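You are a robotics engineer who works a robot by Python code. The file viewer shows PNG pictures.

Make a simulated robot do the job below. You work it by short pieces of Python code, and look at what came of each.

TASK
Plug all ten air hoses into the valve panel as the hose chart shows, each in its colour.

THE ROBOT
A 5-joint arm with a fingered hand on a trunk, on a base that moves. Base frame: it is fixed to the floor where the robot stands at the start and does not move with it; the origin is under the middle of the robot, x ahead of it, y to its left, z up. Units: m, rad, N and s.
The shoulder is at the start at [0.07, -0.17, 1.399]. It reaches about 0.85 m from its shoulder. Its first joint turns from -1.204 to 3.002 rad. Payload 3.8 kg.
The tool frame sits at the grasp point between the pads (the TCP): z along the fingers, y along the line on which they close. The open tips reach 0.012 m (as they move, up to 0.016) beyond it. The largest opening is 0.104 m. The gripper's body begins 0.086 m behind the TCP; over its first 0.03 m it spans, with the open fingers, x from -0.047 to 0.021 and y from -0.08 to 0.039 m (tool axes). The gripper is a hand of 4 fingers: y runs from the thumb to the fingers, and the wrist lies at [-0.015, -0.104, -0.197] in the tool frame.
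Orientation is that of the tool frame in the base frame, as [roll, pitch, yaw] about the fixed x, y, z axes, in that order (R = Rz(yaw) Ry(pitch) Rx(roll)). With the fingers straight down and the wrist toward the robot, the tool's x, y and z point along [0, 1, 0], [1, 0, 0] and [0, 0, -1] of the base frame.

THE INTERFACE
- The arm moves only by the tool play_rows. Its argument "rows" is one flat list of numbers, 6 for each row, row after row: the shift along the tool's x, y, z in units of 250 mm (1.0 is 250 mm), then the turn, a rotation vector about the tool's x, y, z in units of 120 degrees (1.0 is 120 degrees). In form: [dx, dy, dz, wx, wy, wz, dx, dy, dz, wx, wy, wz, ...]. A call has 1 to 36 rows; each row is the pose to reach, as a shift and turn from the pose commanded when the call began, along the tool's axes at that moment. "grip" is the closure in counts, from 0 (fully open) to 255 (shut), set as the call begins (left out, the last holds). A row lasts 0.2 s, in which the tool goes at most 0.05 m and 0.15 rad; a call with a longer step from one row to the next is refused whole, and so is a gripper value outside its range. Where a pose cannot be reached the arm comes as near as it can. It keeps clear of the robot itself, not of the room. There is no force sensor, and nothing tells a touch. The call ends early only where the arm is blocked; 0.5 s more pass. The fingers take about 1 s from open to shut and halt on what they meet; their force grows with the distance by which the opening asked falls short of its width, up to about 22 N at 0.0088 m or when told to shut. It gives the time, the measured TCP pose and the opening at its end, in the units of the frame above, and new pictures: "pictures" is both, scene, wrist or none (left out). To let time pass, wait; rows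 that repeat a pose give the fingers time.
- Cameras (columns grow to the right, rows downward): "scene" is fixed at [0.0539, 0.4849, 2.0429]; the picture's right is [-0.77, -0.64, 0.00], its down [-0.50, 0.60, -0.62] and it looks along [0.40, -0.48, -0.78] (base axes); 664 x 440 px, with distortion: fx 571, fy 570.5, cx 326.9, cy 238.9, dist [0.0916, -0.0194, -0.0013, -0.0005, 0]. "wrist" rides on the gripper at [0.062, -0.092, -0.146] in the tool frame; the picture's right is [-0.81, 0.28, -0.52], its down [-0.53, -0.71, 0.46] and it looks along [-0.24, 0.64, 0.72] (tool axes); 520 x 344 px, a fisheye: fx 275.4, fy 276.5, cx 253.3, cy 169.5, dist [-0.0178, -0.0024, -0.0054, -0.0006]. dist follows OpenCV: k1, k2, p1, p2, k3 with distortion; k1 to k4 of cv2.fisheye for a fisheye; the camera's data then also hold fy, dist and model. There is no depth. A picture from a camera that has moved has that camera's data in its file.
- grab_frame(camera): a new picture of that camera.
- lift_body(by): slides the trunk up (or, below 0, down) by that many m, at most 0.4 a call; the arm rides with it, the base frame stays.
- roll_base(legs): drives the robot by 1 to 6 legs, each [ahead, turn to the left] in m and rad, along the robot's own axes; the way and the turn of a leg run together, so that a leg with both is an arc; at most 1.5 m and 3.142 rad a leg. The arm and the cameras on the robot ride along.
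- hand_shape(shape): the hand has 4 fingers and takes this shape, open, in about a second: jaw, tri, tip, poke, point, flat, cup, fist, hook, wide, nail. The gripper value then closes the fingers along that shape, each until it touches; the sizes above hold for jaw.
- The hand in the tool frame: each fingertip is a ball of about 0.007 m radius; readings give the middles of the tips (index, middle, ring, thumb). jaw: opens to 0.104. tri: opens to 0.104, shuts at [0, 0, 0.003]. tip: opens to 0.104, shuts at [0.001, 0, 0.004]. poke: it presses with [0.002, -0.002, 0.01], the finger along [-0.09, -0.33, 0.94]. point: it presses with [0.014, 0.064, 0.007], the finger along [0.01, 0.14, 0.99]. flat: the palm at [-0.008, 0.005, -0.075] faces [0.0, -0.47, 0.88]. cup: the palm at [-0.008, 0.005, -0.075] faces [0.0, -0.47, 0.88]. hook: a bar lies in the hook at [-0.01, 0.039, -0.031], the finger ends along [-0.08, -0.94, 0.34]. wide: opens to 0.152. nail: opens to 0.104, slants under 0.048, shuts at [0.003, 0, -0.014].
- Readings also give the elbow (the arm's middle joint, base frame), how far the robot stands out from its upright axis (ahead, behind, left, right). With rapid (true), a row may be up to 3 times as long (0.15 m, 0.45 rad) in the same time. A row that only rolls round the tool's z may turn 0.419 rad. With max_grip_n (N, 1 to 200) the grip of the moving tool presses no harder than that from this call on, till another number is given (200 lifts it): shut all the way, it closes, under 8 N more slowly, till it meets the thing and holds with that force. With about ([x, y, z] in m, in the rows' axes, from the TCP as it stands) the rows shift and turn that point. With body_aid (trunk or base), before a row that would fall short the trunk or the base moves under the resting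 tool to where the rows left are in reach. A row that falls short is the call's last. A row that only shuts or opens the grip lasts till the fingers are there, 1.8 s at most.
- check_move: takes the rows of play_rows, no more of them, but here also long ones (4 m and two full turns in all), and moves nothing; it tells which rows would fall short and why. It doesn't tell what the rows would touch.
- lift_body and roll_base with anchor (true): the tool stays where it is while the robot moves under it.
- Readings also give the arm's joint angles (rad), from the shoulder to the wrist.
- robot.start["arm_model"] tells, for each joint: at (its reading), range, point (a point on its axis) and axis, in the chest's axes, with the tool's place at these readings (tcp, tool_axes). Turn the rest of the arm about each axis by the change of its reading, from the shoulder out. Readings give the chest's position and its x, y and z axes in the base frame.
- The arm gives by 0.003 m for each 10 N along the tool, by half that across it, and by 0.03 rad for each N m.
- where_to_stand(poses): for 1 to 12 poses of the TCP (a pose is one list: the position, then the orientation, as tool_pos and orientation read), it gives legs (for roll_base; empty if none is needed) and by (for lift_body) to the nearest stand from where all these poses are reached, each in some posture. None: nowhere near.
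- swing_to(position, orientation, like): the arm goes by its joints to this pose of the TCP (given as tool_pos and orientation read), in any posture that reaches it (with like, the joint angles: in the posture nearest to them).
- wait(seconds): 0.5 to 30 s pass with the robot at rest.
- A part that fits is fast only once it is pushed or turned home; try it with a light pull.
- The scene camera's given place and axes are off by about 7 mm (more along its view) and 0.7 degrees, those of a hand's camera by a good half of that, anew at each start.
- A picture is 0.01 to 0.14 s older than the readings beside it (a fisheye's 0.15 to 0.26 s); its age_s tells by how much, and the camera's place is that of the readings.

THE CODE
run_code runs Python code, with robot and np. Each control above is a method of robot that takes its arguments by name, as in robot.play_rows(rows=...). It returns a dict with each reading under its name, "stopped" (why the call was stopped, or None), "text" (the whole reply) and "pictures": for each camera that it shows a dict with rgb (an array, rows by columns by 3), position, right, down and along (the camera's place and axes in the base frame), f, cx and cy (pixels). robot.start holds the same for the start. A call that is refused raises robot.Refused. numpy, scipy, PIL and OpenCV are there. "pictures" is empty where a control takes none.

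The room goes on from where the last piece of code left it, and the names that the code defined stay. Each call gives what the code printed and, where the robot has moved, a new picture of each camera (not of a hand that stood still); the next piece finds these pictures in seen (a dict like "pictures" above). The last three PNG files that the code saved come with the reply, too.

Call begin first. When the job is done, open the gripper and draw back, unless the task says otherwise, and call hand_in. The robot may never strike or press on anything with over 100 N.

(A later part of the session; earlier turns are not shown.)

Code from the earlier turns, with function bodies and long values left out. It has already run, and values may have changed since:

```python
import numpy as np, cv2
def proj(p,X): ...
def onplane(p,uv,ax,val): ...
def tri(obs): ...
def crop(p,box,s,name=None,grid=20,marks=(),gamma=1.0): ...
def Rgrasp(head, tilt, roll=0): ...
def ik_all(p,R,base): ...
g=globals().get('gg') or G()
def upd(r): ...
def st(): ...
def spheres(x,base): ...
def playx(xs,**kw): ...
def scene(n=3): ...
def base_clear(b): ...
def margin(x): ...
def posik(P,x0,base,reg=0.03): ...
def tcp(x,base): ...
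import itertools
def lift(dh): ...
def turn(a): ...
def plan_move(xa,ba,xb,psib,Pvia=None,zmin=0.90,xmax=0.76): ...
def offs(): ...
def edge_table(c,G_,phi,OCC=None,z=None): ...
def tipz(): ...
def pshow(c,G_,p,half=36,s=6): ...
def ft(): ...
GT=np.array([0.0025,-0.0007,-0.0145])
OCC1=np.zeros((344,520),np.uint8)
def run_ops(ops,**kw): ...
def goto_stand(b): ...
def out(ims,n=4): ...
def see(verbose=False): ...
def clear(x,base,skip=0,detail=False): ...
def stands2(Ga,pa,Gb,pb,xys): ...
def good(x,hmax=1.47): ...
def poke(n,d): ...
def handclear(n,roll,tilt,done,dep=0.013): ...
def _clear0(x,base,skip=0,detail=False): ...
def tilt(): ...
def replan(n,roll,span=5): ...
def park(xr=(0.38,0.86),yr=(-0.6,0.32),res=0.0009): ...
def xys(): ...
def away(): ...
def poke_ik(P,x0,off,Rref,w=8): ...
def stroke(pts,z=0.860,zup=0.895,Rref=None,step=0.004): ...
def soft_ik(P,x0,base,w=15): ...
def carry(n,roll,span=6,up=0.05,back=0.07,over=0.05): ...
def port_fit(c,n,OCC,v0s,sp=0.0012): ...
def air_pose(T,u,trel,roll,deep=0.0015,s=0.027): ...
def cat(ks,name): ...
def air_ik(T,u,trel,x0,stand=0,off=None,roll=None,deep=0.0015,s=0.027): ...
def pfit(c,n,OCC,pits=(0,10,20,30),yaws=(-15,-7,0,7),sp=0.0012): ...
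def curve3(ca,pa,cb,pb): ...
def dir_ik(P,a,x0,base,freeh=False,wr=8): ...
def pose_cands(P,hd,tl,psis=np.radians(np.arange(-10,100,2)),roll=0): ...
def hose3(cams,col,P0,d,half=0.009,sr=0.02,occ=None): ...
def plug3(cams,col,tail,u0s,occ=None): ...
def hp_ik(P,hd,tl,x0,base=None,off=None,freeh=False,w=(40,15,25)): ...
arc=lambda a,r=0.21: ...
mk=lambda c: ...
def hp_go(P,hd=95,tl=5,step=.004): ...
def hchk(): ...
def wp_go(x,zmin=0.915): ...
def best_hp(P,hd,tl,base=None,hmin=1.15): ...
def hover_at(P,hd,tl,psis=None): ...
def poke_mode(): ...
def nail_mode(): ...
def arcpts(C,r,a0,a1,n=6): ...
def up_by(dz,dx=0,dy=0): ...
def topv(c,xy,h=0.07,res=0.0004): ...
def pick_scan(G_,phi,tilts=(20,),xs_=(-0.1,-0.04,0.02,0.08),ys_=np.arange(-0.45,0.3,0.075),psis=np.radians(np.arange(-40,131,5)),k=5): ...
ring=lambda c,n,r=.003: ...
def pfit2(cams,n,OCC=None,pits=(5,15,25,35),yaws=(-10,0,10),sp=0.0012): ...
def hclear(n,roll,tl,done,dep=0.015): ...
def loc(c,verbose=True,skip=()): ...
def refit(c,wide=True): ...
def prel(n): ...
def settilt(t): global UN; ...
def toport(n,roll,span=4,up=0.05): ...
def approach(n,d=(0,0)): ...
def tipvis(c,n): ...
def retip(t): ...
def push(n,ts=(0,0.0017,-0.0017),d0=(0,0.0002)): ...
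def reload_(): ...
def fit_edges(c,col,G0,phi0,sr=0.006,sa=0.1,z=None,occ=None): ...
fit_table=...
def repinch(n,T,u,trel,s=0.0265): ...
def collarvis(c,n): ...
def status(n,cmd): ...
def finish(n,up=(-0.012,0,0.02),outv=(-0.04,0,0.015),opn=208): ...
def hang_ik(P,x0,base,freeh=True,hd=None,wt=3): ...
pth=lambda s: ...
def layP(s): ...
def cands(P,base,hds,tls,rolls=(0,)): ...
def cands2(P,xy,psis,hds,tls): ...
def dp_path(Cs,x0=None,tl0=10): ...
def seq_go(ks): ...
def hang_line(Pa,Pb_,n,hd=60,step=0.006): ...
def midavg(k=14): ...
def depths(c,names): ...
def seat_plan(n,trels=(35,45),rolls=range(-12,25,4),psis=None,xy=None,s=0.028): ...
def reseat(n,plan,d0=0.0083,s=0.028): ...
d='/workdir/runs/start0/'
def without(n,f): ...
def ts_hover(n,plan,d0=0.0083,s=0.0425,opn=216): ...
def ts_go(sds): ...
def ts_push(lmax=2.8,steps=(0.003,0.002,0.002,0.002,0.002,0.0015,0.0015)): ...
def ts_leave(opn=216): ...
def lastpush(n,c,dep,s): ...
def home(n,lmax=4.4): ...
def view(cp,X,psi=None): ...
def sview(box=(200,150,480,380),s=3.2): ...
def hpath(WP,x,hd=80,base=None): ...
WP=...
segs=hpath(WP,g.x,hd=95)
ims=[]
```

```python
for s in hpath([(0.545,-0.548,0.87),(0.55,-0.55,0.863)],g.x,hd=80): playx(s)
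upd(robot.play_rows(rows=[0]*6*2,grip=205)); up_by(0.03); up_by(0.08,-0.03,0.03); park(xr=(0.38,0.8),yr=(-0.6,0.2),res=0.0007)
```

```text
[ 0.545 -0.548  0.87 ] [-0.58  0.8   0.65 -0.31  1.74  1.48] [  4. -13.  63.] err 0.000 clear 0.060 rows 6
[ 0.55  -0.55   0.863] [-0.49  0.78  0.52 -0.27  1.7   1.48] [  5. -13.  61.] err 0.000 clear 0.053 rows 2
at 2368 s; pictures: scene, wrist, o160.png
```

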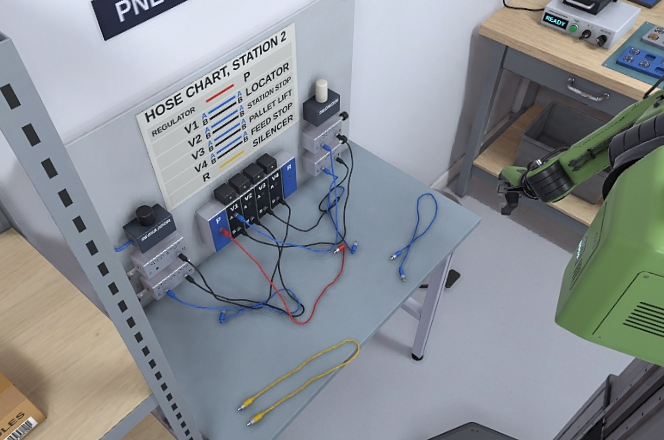

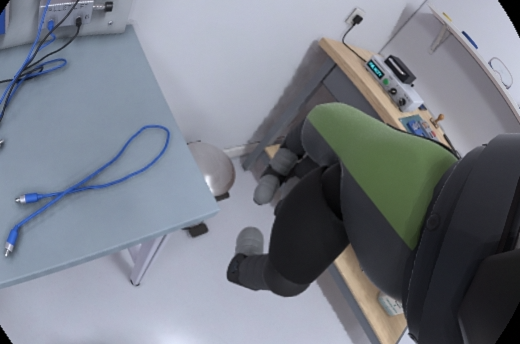

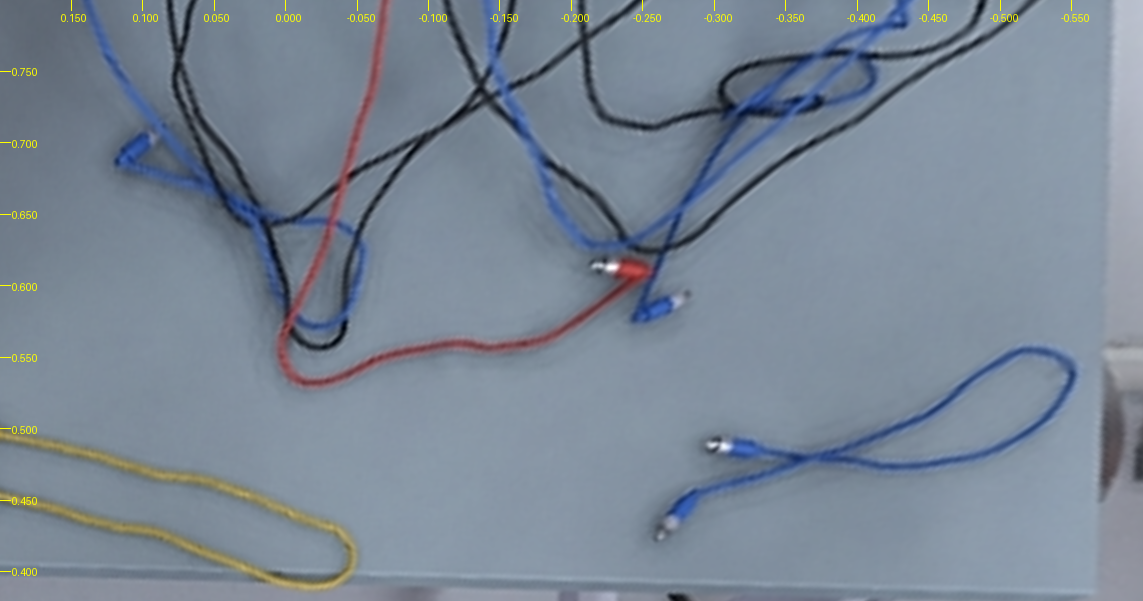

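```python
hover_at((0.56,-0.30,0.97),90,5,psis=np.radians(np.arange(10,60,8))); cA=see()
up_by(-0.01,-0.03,0.075); cB=see()
out([crop(cA,(100,20,380,260),3.3,grid=20,gamma=.8),crop(cB,(140,20,420,260),3.3,grid=20,gamma=.8)]); print(cA['position'],cB['position'])
```

```text
hover 0.87 [-0.89  1.18  1.62 -0.53  1.93  1.48] [ 0.   0.1  1.1 -0.4]
move ltaltalta clear 0.113 box [ 0.32 -0.47  0.97] [ 0.56 -0.25  1.06]
[ 0.4691 -0.249   1.1097] [ 0.4358 -0.1738  1.0969]
at 2377 s; pictures: scene, wrist, o161.png
```

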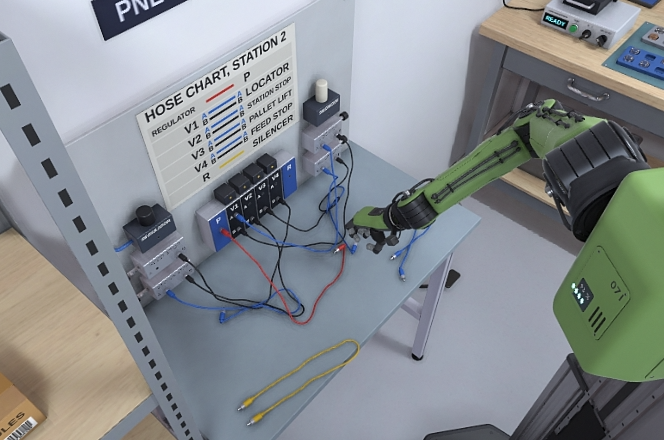

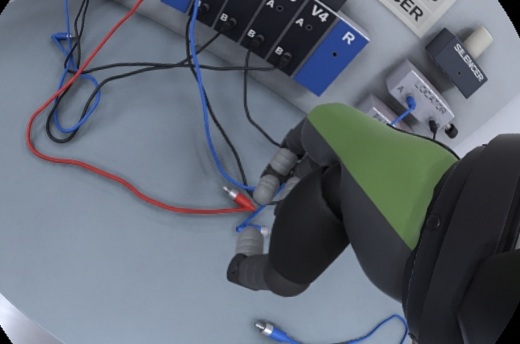

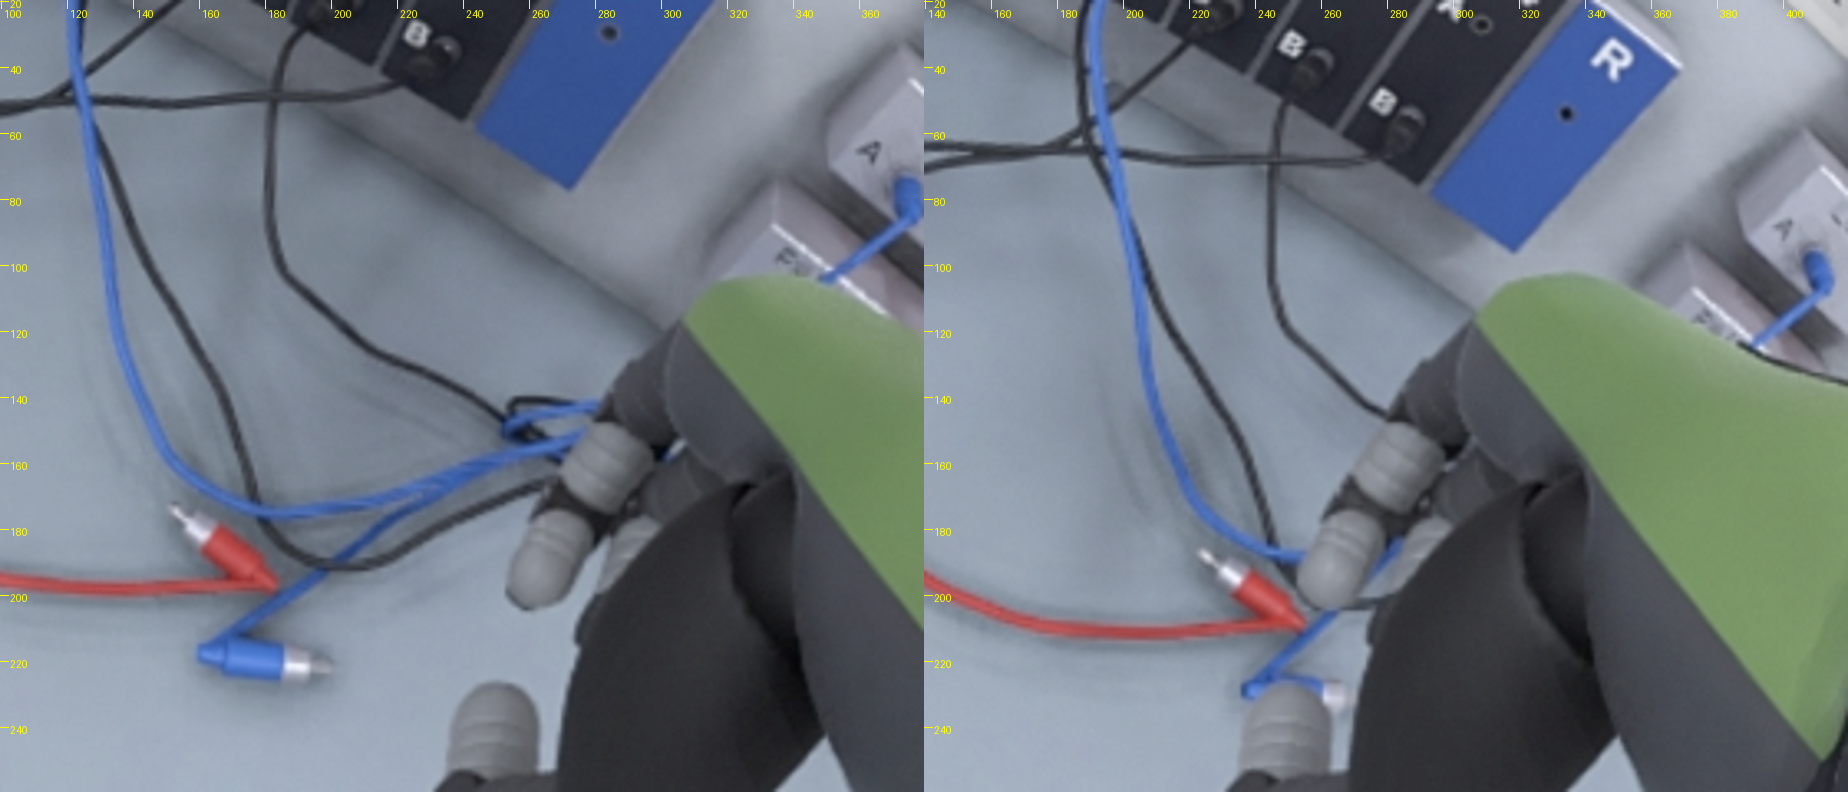

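```python
S=scene()
for uv,uv2 in (((200,211),(215,211)),((225,210),(235,209)),((175,209),(185,210)),((150,197),(158,202)),((125,184),(132,188)),((80,165),(90,167))):
    P=onplane(cB,uv,2,0.86); Q=onplane(cB,uv2,2,0.86)
    X,dd,sc=hose3([cA,cB,S],'red',P,Q-P,half=0.007,sr=0.016); print('red',X,dd.round(2),sc)
for uv,uv2 in (((152,158),(158,167)),((182,175),(192,175)),((135,110),(137,125))):
    P=onplane(cA,uv,2,0.885); Q=onplane(cA,uv2,2,0.885)
    X,dd,sc=hose3([cA,cB,S],'blue',P,Q-P,half=0.007,sr=0.03); print('V1A',X,dd.round(2),sc)
for uv,uv2 in (((175,165),(178,175)),((204,191),(212,190))):
    P=onplane(cA,uv,2,0.87); Q=onplane(cA,uv2,2,0.87)
    X,dd,sc=hose3([cA,cB,S],'black',P,Q-P,half=0.007,sr=0.02); print('V1B',X,dd.round(2),sc)
print(tri([(cA,(183,198)),(cB,(255,208)),(S,(343.5,244))]),tri([(cA,(152,173)),(cB,(223.5,186.5)),(S,(333,252.5))]))
```

```text
red [ 0.5742 -0.2011  0.8543] [ 0.47 -0.88 -0.02] 0.67
red [ 0.5902 -0.2236  0.8511] [ 0.61 -0.76 -0.2 ] 0.67
red [ 0.561  -0.1792  0.8593] [ 0.3  -0.95  0.1 ] 0.68
red [ 0.5546 -0.1523  0.8623] [ 0.04 -1.    0.07] 0.7
red [ 0.5566 -0.1249  0.8623] [ 0.   -1.   -0.04] 0.7
red [ 0.5511 -0.0744  0.8556] [ 0.22 -0.97  0.14] 0.67
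V1A [ 0.6235 -0.2171  0.8639] [-0.27 -0.94  0.21] 0.63
V1A [ 0.5946 -0.2577  0.8408] [ 0.48 -0.53 -0.7 ] 0.72
V1A [ 0.6506 -0.162   0.8948] [-0.75 -0.58 -0.32] 0.62
V1B [ 0.6305 -0.2344  0.8649] [-0.7  -0.27  0.66] 0.27
V1B [ 0.6018 -0.2871  0.8983] [ 0.7  -0.6  -0.39] 0.6
(array([ 0.6144, -0.2577,  0.8496]), [array([ 1.5, -1.9]), array([-1.7,  0.7]), array([0.5, 0. ])]) (array([ 0.6171, -0.215 ,  0.8538]), [array([ 0.1, -0.6]), array([-0.4,  0.7]), array([-0. , -0.2])])
at 2377 s; pictures: none, as the robot has not moved
```

```python
HP_=np.array([0.555,-0.152,0.8605]); upd(robot.play_rows(rows=[0]*6,grip=218))
hover_at(HP_+[0,0,0.05],92,5,psis=g.base[2]+np.array([-.1,0,.1])); see()
print(hp_go(HP_+[0,0,0.02],92,5,step=.008)); c=see()
X,dd,sc=hose3([cA,cB,c,S],'red',HP_,(0.04,-1,0),half=0.008,sr=0.006); print(X,dd,sc); HP_=X-[0,0,0.001]; HP_[2]=max(HP_[2],0.858)
hp_go(HP_,92,5,step=.004); c=see(); print(tipz()); ims=[crop(c,(190,160,300,270),4,grid=20,gamma=.8)]
upd(robot.play_rows(rows=[0]*6*4,grip=255,max_grip_n=8)); c=see(); print(ft()); ims.append(crop(c,(190,160,300,270),4,grid=20,gamma=.8))
hp_go(HP_+[-0.03,0.01,0.012],92,5,step=.005); c=see(); print(ft()); ims.append(sview((270,210,420,340),3.4)); out(ims)
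```

```text
hover 0.98 [-0.44  0.73  1.53 -0.77  1.43  1.48] [ 0.  -1.1  1.4 -2. ]
move alt clear 0.053 box [ 0.55 -0.22  0.91] [ 0.55 -0.15  0.94]
[ 0.  -0.3  0.8 -0.5]
[ 0.559  -0.1518  0.8524] [ 0.4246 -0.5265 -0.7365] 0.69
[0.857, 0.858]
idx [  3.8   3.9 -13.5] th [  1.7  -8.2 -13.4] gap 12.3
idx [  3.8   3.9 -13.5] th [  1.7  -8.2 -13.4] gap 12.3
at 2390 s; pictures: scene, wrist, o162.png
```

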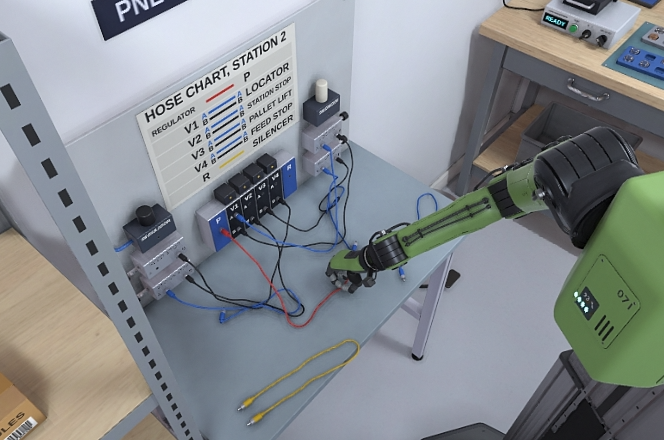

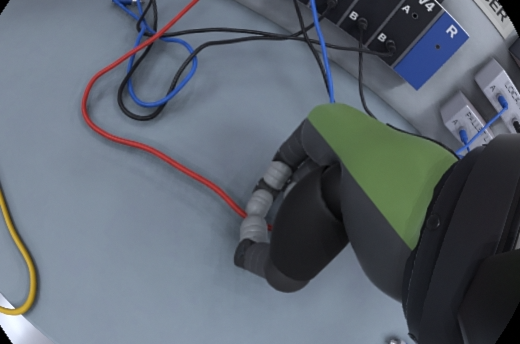

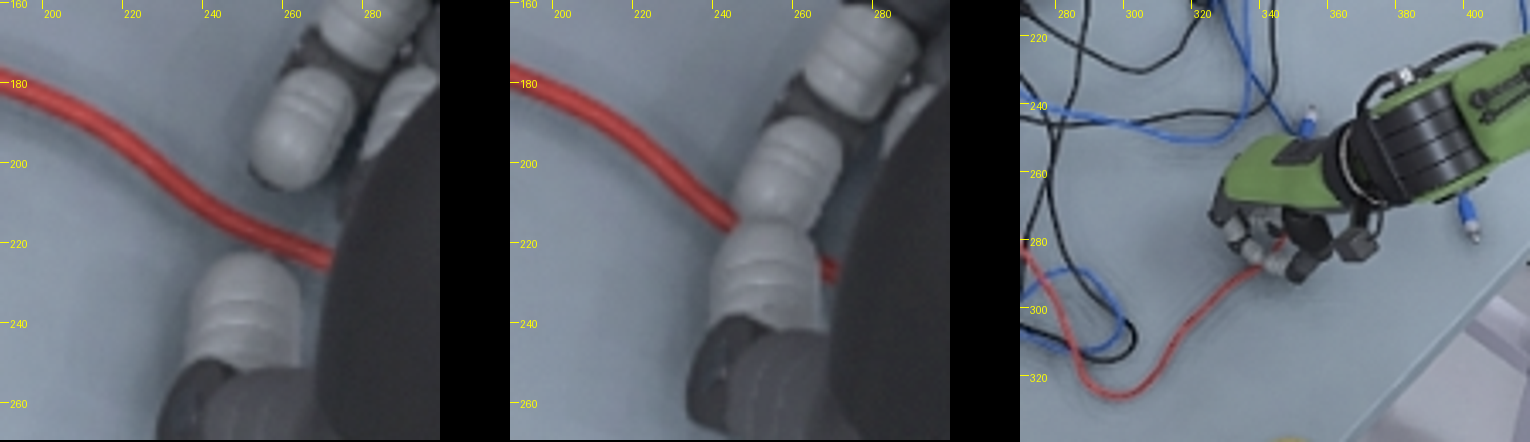

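```python
for s in hpath([(0.495,-0.11,0.88),(0.478,-0.065,0.885)],g.x,hd=92): playx(s)
c=see(); print(ft()); out([sview((260,200,440,360),4)])
```

```text
[ 0.495 -0.11   0.88 ] [-0.45  0.59  1.54 -0.65  1.3   1.48] [-2.  9. 97.] err 0.000 clear 0.058 rows 8
[ 0.478 -0.065  0.885] [-0.4   0.52  1.58 -0.7   1.25  1.48] [-3. 12. 98.] err 0.000 clear 0.067 rows 8
idx [  3.8   3.9 -13.5] th [  1.7  -8.2 -13.4] gap 12.3
at 2394 s; pictures: scene, wrist, o163.png
```

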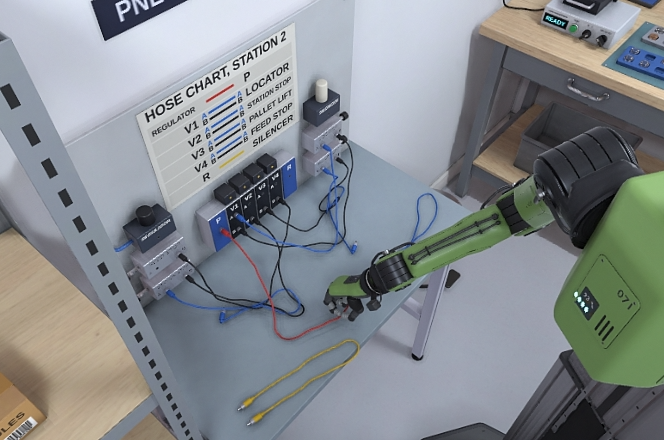

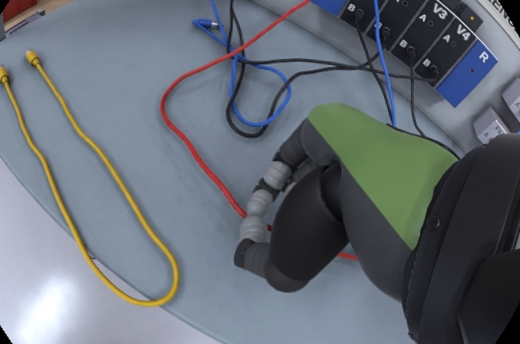

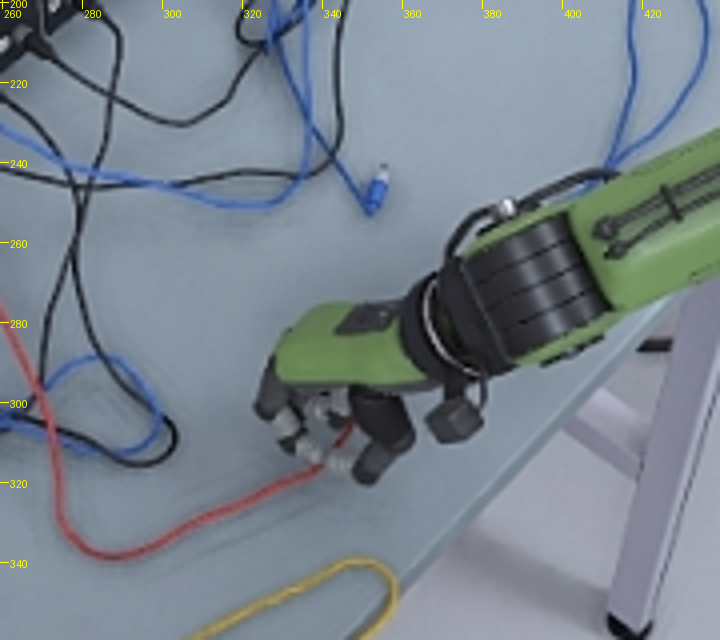

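```python
for s in hpath([(0.48,-0.068,0.864)],g.x,hd=92): playx(s)
upd(robot.play_rows(rows=[0]*6*2,grip=205)); up_by(0.04); park(xr=(0.38,0.8),yr=(-0.6,0.28),res=0.0007)
```

```text
[ 0.48  -0.068  0.864] [-0.35  0.48  1.49 -0.7   1.21  1.48] [-4. 10. 96.] err 0.000 clear 0.050 rows 4
at 2403 s; pictures: scene, wrist, o164.png
```

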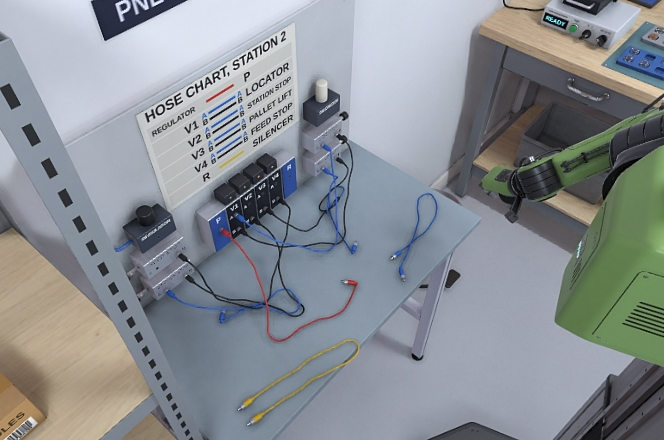

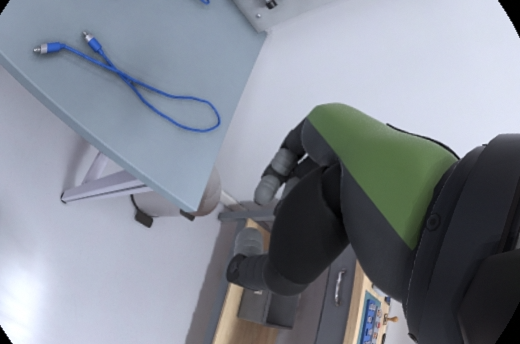

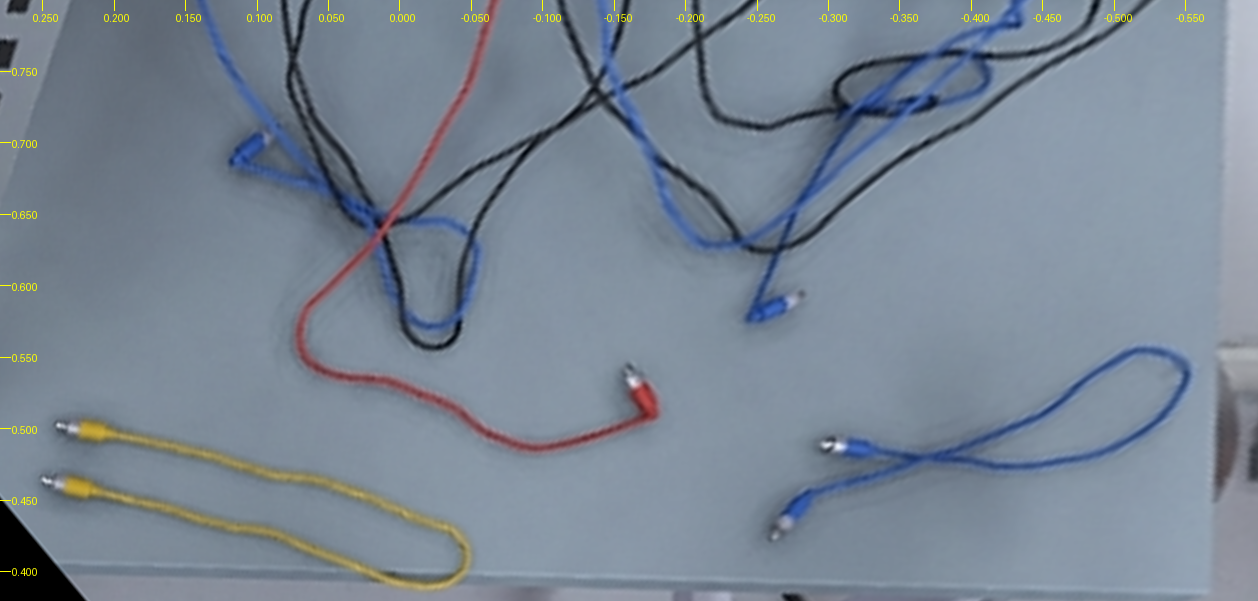

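```python
o=[]
for xy in [(-0.033,-0.138),(0.0,0.0),(0.05,0.0),(0.0,0.08),(0.05,0.08),(0.0,0.15),(0.05,0.15),(0.08,0.0),(0.08,0.08)]:
    for psi in np.radians(np.arange(20,111,10)):
        b=np.r_[xy,psi]
        if base_clear(b)<0.015: continue
        C=cands((0.68,0.12,0.875),b,(60,75,90,105,120),(0,10,20))
        C=[a for a in C if a[0][2]>0.7]
        if C: o.append((len(C),np.round(b,2),[(a[1],a[2]) for a in C][:5],C[0][0].round(2)))
o.sort(key=lambda a:-a[0])
for a in o[:8]: print(*a)
```

```text
15 [0.08 0.   1.22] [(60, 0), (60, 10), (60, 20), (75, 0), (75, 10)] [-0.14  0.63  1.4  -1.39  1.8   1.44]
13 [0.05 0.   1.22] [(60, 0), (60, 10), (60, 20), (75, 0), (75, 10)] [-0.06  0.64  1.22 -1.27  1.75  1.45]
13 [0.05 0.08 0.87] [(60, 0), (60, 10), (60, 20), (75, 0), (75, 10)] [ 0.07  0.64  1.76 -1.71  1.39  1.29]
13 [0.08 0.08 0.87] [(60, 0), (60, 10), (60, 20), (75, 0), (75, 10)] [ 0.02  0.64  1.9  -1.81  1.42  1.27]
13 [0.08 0.08 1.05] [(60, 0), (60, 10), (60, 20), (75, 0), (75, 10)] [-0.19  0.65  1.58 -1.43  1.68  1.4 ]
12 [0.   0.08 0.87] [(60, 0), (60, 10), (60, 20), (75, 0), (75, 10)] [ 0.19  0.64  1.53 -1.58  1.32  1.3 ]
12 [0.05 0.08 1.05] [(60, 0), (60, 10), (60, 20), (75, 0), (75, 10)] [-0.1   0.65  1.41 -1.33  1.63  1.42]
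12 [0.05 0.15 0.7 ] [(60, 0), (60, 10), (60, 20), (75, 0), (75, 10)] [ 0.15  0.6   1.84 -1.76  1.2   1.25]
at 2403 s; pictures: none, as the robot has not moved
```

```python
goto_stand((0.05,0.08,0.9))
hover_at((0.64,0.04,0.99),75,5,psis=np.radians(np.arange(40,66,6))); cA=see()
up_by(-0.015,0.0,0.08); cB=see()
out([crop(cA,(80,40,340,280),3.4,grid=20,gamma=.8),crop(cB,(140,40,400,280),3.4,grid=20,gamma=.8)]); print(cA['position'],cB['position'],g.base)
```

```text
legs [[0.0, 0.92], [0.23, 0.0], [0.0, -0.31]]
hover 0.7 [-0.13  0.57  1.74 -1.23  1.19  1.48] [ 0.  -0.2  1.1 -0.9]
move ltalta clear 0.087 box [ 0.52 -0.04  0.99] [0.64 0.04 1.06]
[0.5673 0.1121 1.13  ] [0.5752 0.1778 1.1267] [0.0475 0.0808 0.701 ]
at 2417 s; pictures: scene, wrist, o165.png
```

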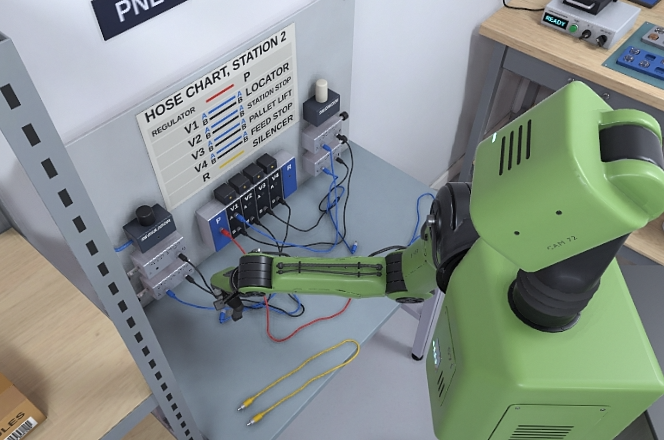

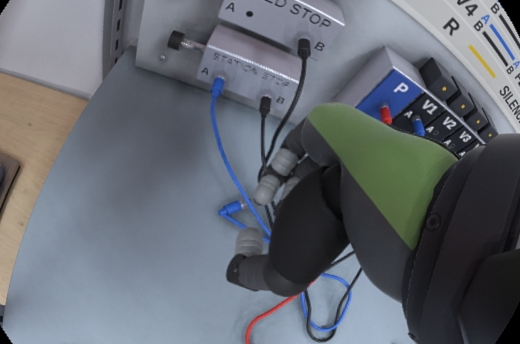

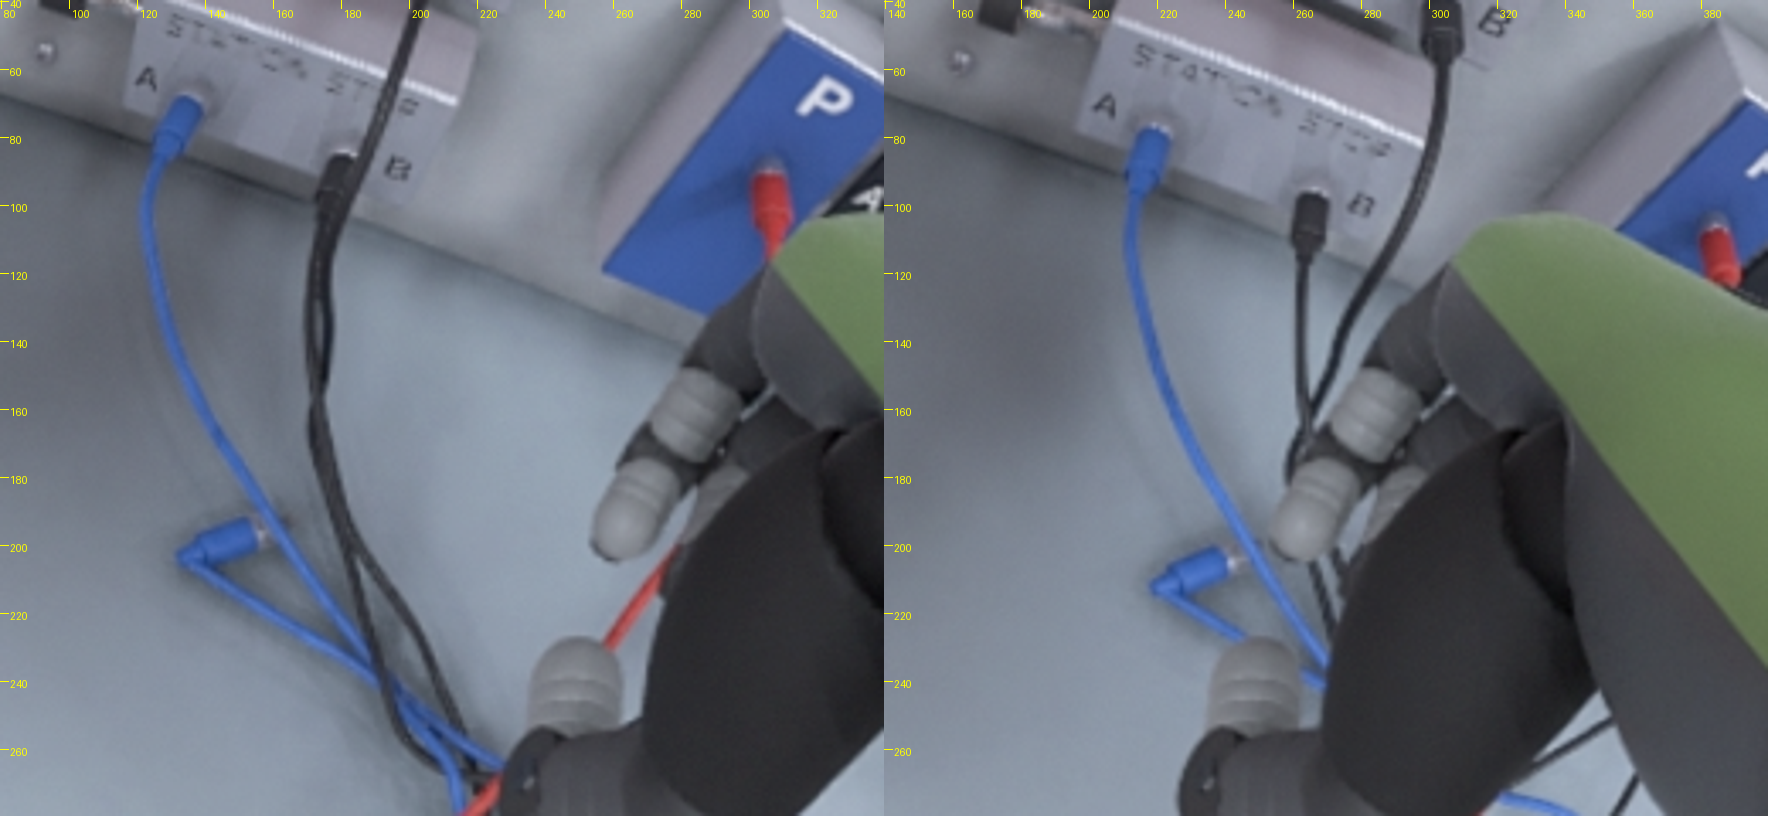

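```python
S=g.S
G1,p1=fit_table(cA,'blue',(0.696,0.105),np.radians(-50),sr=0.006,occ=OCC1); G2,p2=edge_table(cA,G1,p1,OCC1); print(G2,np.degrees(p2))
G3,p3=edge_table(cB,G2,p2,OCC1); print(G3,np.degrees(p3))
for uv,uv2 in (((126,135),(130,148)),((143,168),(149,179)),((165,203),(171,213))):
    P=onplane(cA,uv,2,0.895); Q=onplane(cA,uv2,2,0.885)
    X,dd,sc=hose3([cA,cB,S],'blue',P,Q-P,half=0.007,sr=0.02); print('STAA',X,dd.round(2),sc)
print(tri([(cA,(132,203)),(cB,(218.5,212.5))]), onplane(cA,(160,221),2,0.855))
out([pshow(cA,G2,p2),pshow(cB,G3,p3)])
```

```text
[0.6968 0.1036 0.8563] -52.878421243252326
[0.6962 0.1053 0.8563] -52.955914733627374
STAA [0.7374 0.1396 0.9011] [-0.55 -0.57 -0.6 ] 0.69
STAA [0.7208 0.12   0.8864] [-0.45 -0.72 -0.52] 0.68
STAA [0.7085 0.0994 0.8726] [-0.31 -0.7  -0.64] 0.68
(array([0.6898, 0.1175, 0.8502]), [array([-0.2,  0.7]), array([ 0.3, -0.6])]) [0.6773 0.0834 0.855 ]
at 2417 s; pictures: o166.png
```

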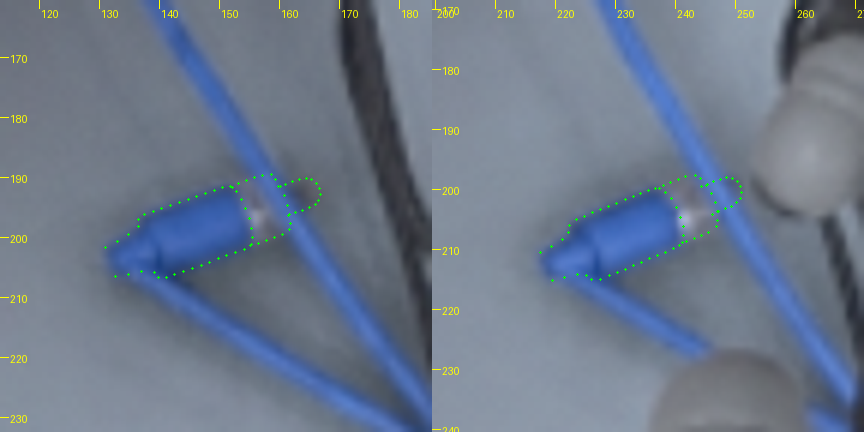

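```python
HP_=np.array([0.6895,0.1085,0.8565]); upd(robot.play_rows(rows=[0]*6,grip=202))
hover_at(HP_+[-0.03,0.025,0.06],112,-3,psis=np.radians(np.arange(40,76,5))); see()
print(hp_go(HP_+[-0.022,0.02,0.015],112,-3,step=.008)); c=see(); ims=[crop(c,(190,140,320,270),3.5,grid=20,gamma=.8)]
print(hp_go(HP_+[0,0,0.014],112,-3,step=.005)); c=see(); ims.append(crop(c,(190,140,320,270),3.5,grid=20,gamma=.8,marks=[proj(c,HP_)])); print(tipz(),ft(),clear(g.x,g.base,4)); out(ims)
```

```text
hover 0.7 [ 0.1   0.34  1.33 -0.86  0.38  1.48] [ 0.  -0.1  3.8 -1.9]
move atlatl clear 0.052 box [0.64 0.12 0.92] [0.66 0.13 0.97]
[ 0.  -0.1  3.6 -0.9]
[ 0.  -0.2  5.8 -1.5]
[0.8706, 0.8713] idx [  2.7  17.8 -13.9] th [  1.7 -20.1 -14.6] gap 37.9 0.04277185050403745
at 2424 s; pictures: scene, wrist, o167.png
```

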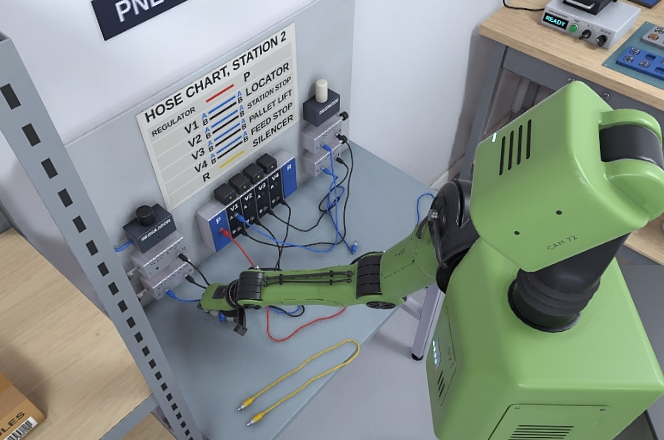

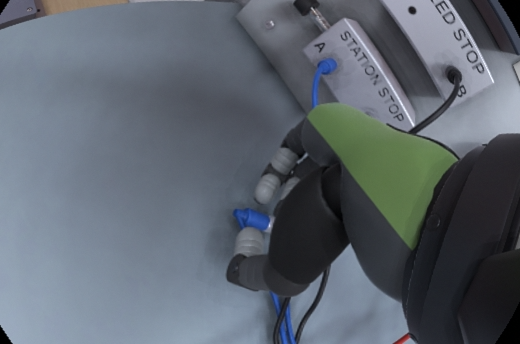

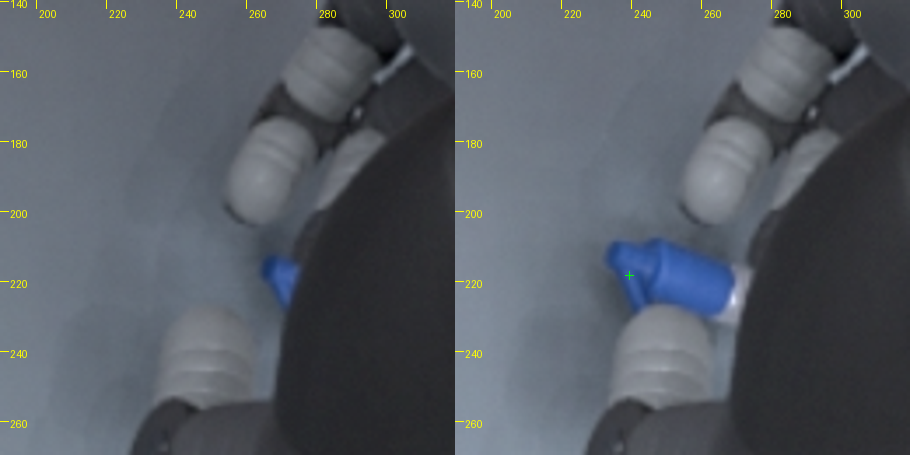

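```python
HP_=np.array([0.691,0.1058,0.856]); hp_go(HP_,112,-3,step=.004); c=see(); print(tipz()); ims=[crop(c,(200,160,310,260),4,grid=20,gamma=.8)]
upd(robot.play_rows(rows=[0]*6*5,grip=255,max_grip_n=10)); c=see(); print(ft()); ims.append(crop(c,(200,160,310,260),4,grid=20,gamma=.8))
hp_go(HP_+[-0.012,0.01,0.006],112,-3,step=.004); c=see(); print(ft()); ims.append(crop(c,(200,160,310,260),4,grid=20,gamma=.8)); out(ims)
```

```text
[0.8572, 0.8581]
idx [  3.5   9.7 -14.2] th [  2.5 -12.1 -15.2] gap 21.8
idx [  3.5   9.7 -14.2] th [  2.5 -12.1 -15.2] gap 21.8
at 2430 s; pictures: scene, wrist, o168.png
```

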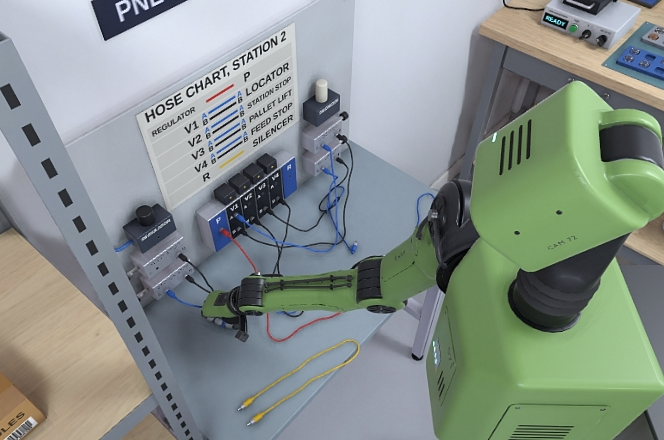

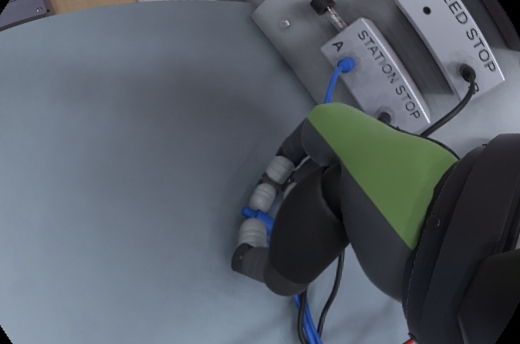

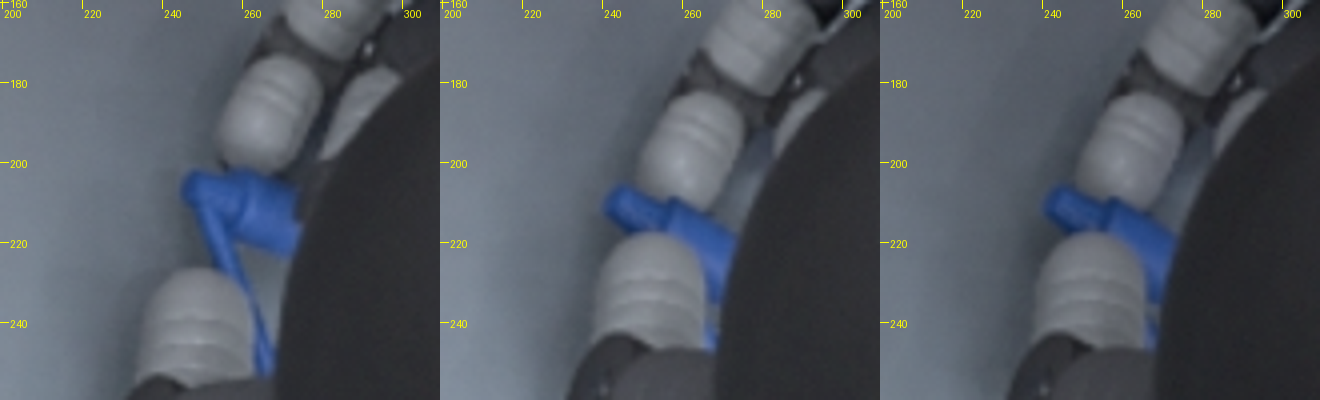

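```python
print(hp_go((0.65,0.145,0.864),115,0,step=.006)); print(hp_go((0.615,0.17,0.864),120,0,step=.006)); c=see(); print(ft(),g.x.round(2),g.base)
for hd in (140,160,180,200):
    o=[]
    for psi in np.radians(np.arange(10,100,6)):
        b=np.r_[g.base[:2],psi]
        if base_clear(b)<0.01: continue
        for tl in (-10,0,10):
            R=Rgrasp(np.radians(hd),np.radians(tl))
            for x in ik_all(np.array((0.615,0.17,0.86))-R@GT,R,b):
                if margin(x)>0.05 and x[5]<1.49: o.append((round(psi,2),tl,x.round(2).tolist(),round(clear(x,b,4),3)))
    print(hd,len(o),*o[:40:5],sep='\n  ')
out([sview((150,250,330,400),4)])
```

```text
[ 0.  -0.1  5.6 -1.5]
[ 0.  -0.1  5.2 -1.4]
idx [  3.5   9.7 -14.2] th [  1.9 -12.3 -16.9] gap 22.2 [ 0.05  0.17  1.27 -0.67  0.18  1.48] [0.0475 0.0808 0.701 ]
140
  21
  (np.float64(0.17), -10, [0.39, -0.29, 1.62, -1.41, -0.73, 1.24], np.float64(-0.05))
  (np.float64(0.8), 10, [-0.84, 2.03, 1.96, -0.19, 2.09, 1.18], np.float64(0.046))
  (np.float64(1.01), 0, [-0.94, 1.67, 1.94, -0.45, 1.79, 1.27], np.float64(0.047))
  (np.float64(1.22), -10, [-0.82, 1.14, 1.78, -0.58, 1.3, 1.36], np.float64(0.05))
  (np.float64(1.43), 10, [-0.75, 0.86, 1.15, 0.16, 1.39, 1.46], np.float64(0.045))
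160
  27
  (np.float64(0.7), -10, [-0.75, 2.35, 2.07, -0.24, 1.84, 1.12], np.float64(0.048))
  (np.float64(0.8), 10, [-0.8, 2.05, 1.83, 0.17, 1.84, 1.16], np.float64(0.044))
  (np.float64(1.01), 0, [-0.92, 1.66, 1.8, -0.11, 1.49, 1.27], np.float64(0.048))
  (np.float64(1.22), -10, [-0.86, 1.18, 1.66, -0.24, 1.07, 1.36], np.float64(0.049))
  (np.float64(1.33), 10, [-0.94, 1.18, 1.35, 0.3, 1.37, 1.38], np.float64(0.046))
  (np.float64(1.54), 10, [-0.87, 0.92, 1.03, 0.48, 1.27, 1.43], np.float64(0.042))
180
  29
  (np.float64(0.7), -10, [-0.65, 2.29, 1.96, 0.13, 1.54, 1.09], np.float64(0.049))
  (np.float64(0.8), 10, [-0.78, 2.13, 1.69, 0.53, 1.64, 1.13], np.float64(0.044))
  (np.float64(1.01), 0, [-0.95, 1.73, 1.68, 0.22, 1.28, 1.26], np.float64(0.048))
  (np.float64(1.22), -10, [-0.93, 1.3, 1.58, 0.06, 0.92, 1.35], np.float64(0.048))
  (np.float64(1.33), 10, [-1.03, 1.34, 1.31, 0.56, 1.24, 1.34], np.float64(0.044))
  (np.float64(1.54), 0, [-0.94, 0.99, 1.11, 0.49, 0.96, 1.42], np.float64(0.045))
200
  24
  (np.float64(0.7), -10, [-0.56, 2.32, 1.81, 0.55, 1.33, 1.03], np.float64(0.05))
  (np.float64(0.91), 0, [-0.91, 2.0, 1.63, 0.54, 1.17, 1.2], np.float64(0.049))
  (np.float64(1.12), -10, [-0.98, 1.58, 1.59, 0.33, 0.83, 1.3], np.float64(0.049))
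  (np.float64(1.22), 10, [-1.09, 1.63, 1.33, 0.76, 1.12, 1.28], np.float64(0.025))
  (np.float64(1.54), -10, [-0.97, 1.02, 1.11, 0.57, 0.61, 1.41], np.float64(0.049))
at 2436 s; pictures: scene, wrist, o169.png
```

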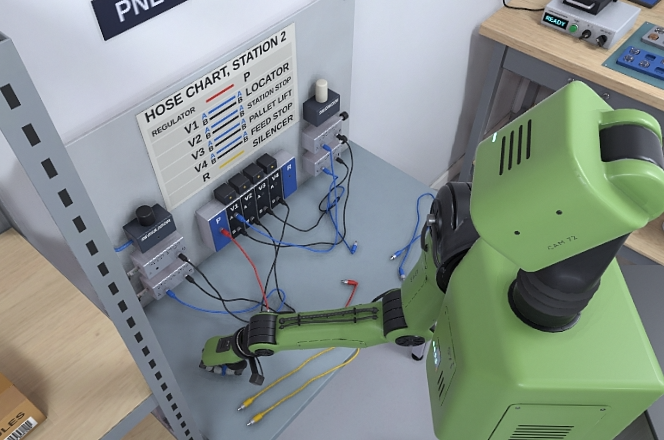

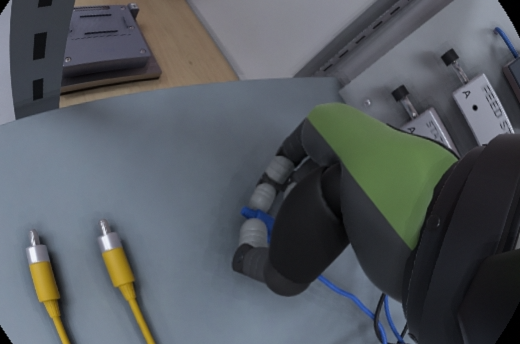

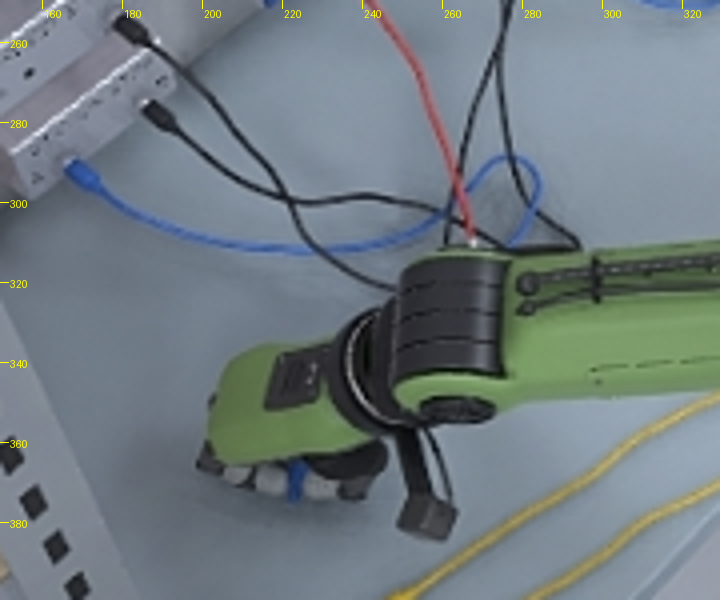

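```python
for P in ((0.615,0.17,0.868),(0.60,0.16,0.868)):
  x=g.x
  for hd in (135,150,165,180,195):
    x,e=hp_ik(np.array(P),hd,0,x,off=offs(),w=(6,6,25)); print(P,hd,x.round(2),e,round(clear(x,g.base,4),3), np.round(spheres(x,g.base)[0][:9,2]-spheres(x,g.base)[1][:9],3).min())
```

```text
(0.615, 0.17, 0.868) 135 [ 0.07  0.21  1.22 -0.64 -0.11  1.48] [ 0.   0.7 16.2 -0.7] 0.012 0.861
(0.615, 0.17, 0.868) 150 [ 0.11  0.2   1.21 -0.73 -0.43  1.48] [ 0.   9.8 23.9 -0.9] 0.005 0.859
(0.615, 0.17, 0.868) 165 [ 0.18  0.17  1.15 -0.87 -0.73  1.48] [ 0.  22.1 25.4 -0.9] -0.002 0.857
(0.615, 0.17, 0.868) 180 [ 0.27  0.16  1.05 -1.01 -1.    1.48] [ 0.  33.2 21.  -0.7] -0.007 0.852
(0.615, 0.17, 0.868) 195 [ 0.38  0.14  0.9  -1.12 -1.24  1.48] [ 0.  40.8 12.2 -0.4] -0.008 0.848
(0.6, 0.16, 0.868) 135 [ 0.01  0.22  1.29 -0.64 -0.1   1.48] [ 0.   0.3 16.  -0.6] 0.014 0.861
(0.6, 0.16, 0.868) 150 [ 0.05  0.2   1.28 -0.73 -0.42  1.48] [ 0.   9.2 24.  -0.9] 0.007 0.859
(0.6, 0.16, 0.868) 165 [ 0.12  0.18  1.24 -0.88 -0.72  1.48] [ 0.  21.6 25.8 -0.9] -0.0 0.857
(0.6, 0.16, 0.868) 180 [ 0.2   0.16  1.15 -1.03 -0.99  1.48] [ 0.  32.9 21.5 -0.7] -0.007 0.852
(0.6, 0.16, 0.868) 195 [ 0.3   0.15  1.03 -1.15 -1.23  1.48] [ 0.  40.7 13.  -0.4] -0.011 0.848
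at 2436 s; pictures: none, as the robot has not moved
```

```python
hp_go((0.615,0.17,0.90),120,0,step=.008)
b=np.r_[g.base[:2],1.22]; R=Rgrasp(np.radians(188),np.radians(-5)); P=np.array((0.61,0.165,0.90)); xs_=[x for x in ik_all(P-R@GT,R,b) if margin(x)>0.05]; print(xs_)
xt=xs_[0]; ops,cl,T=plan_move(g.x,g.base,xt,1.22,zmin=0.885); print(''.join(o[0] for o in ops),cl,T.min(0),T.max(0))
```

```text
[array([-0.995 ,  1.3942,  1.5147,  0.2836,  0.9416,  1.38  ])]
alttaltal 0.03792056804893507 [0.5873 0.0716 0.899 ] [0.6233 0.266  0.9334]
at 2438 s; pictures: scene, wrist
```

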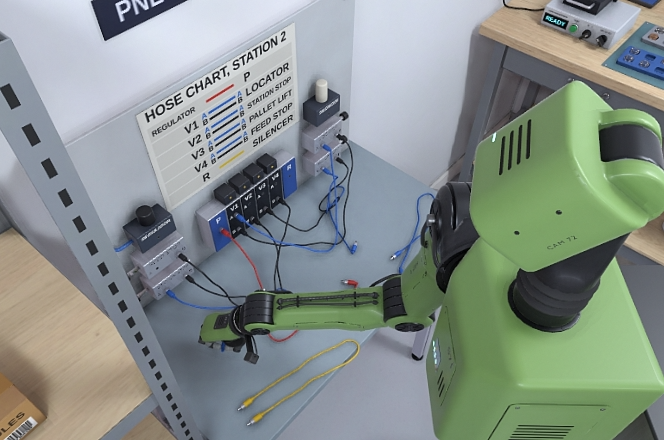

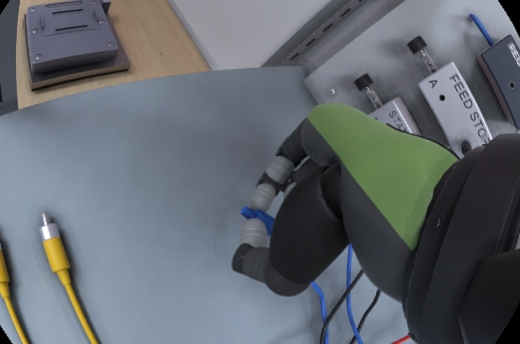

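```python
lib49='''
def fmove(xb,psib,dpsi=0.075,dh=0.03,minc=0.012):
    xa=g.x.copy(); ba=g.base.copy(); bb=np.r_[ba[:2],psib]; Pa=tcp(xa,ba); Pb=tcp(xb,bb)
    K=int(np.ceil(max(abs(psib-ba[2])/dpsi,abs(xb[5]-xa[5])/dh,1))); ops=[]; x=xa.copy(); b=ba.copy(); S=[]
    for k in range(1,K+1):
        t=k/K; bk=np.r_[ba[:2],ba[2]+(psib-ba[2])*t]; xk=np.array(xb) if k==K else posik(Pa+(Pb-Pa)*t,xa+(xb-xa)*t,bk)[0]; best=None
        for perm in itertools.permutations('alt'):
            y=x.copy(); c=b.copy(); o=[]; s=[]
            for op in perm:
                if op=='a': y=np.r_[xk[:5],y[5]]; o.append(('a',y.copy()))
                elif op=='l': y=y.copy(); y[5]=xk[5]; o.append(('l',xk[5]))
                else: c=bk.copy(); o.append(('t',bk[2]))
                s.append((y,c))
            T=np.array([tcp(*v) for v in s]); Pm=Pa+(Pb-Pa)*t; sc=10*max(0,Pm[2]-0.002-T[:,2].min())+np.abs(T-Pm).max()+20*max(0,0.035-min(clear(*v) for v in s))+0.3*max(0,T[:,1].max()-Pm[1])
            if best is None or sc<best[0]: best=(sc,o,s)
        ops+=best[1]; S+=best[2]; x=xk; b=bk
    T=np.array([tcp(*v) for v in S]); cl=min(clear(*v) for v in S); print('fmove',K,'clear %.3f'%cl,T.min(0).round(3),T.max(0).round(3))
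    if cl<minc: raise Exception('fmove clear')
    run_ops(ops)
'''
open(d+'lib49.py','w').write(lib49); exec(lib49)
g.sp,g.sr=0.02,0.09; g.hold=False; fmove(xt,1.22); c=see(); print(ft()); ims=[crop(c,(120,100,400,344),2.5,grid=20,gamma=.8)]
lift(-0.032); see(); print(hp_go((0.61,0.165,0.859),188,-5)); c=see(); print(tipz(),ft()); ims.append(crop(c,(120,100,400,344),2.5,grid=20,gamma=.8)); out(ims)
```

```text
fmove 7 clear 0.037 [0.609 0.124 0.899] [0.618 0.171 0.914]
idx [  4.2   9.1 -13. ] th [  3.  -12.9 -15.3] gap 22.2
[ 0.  -0.1  4.4 -1. ]
[0.8571, 0.8595] idx [  4.2   9.1 -13. ] th [  3.  -12.9 -15.3] gap 22.2
at 2462 s; pictures: scene, wrist, o170.png
```

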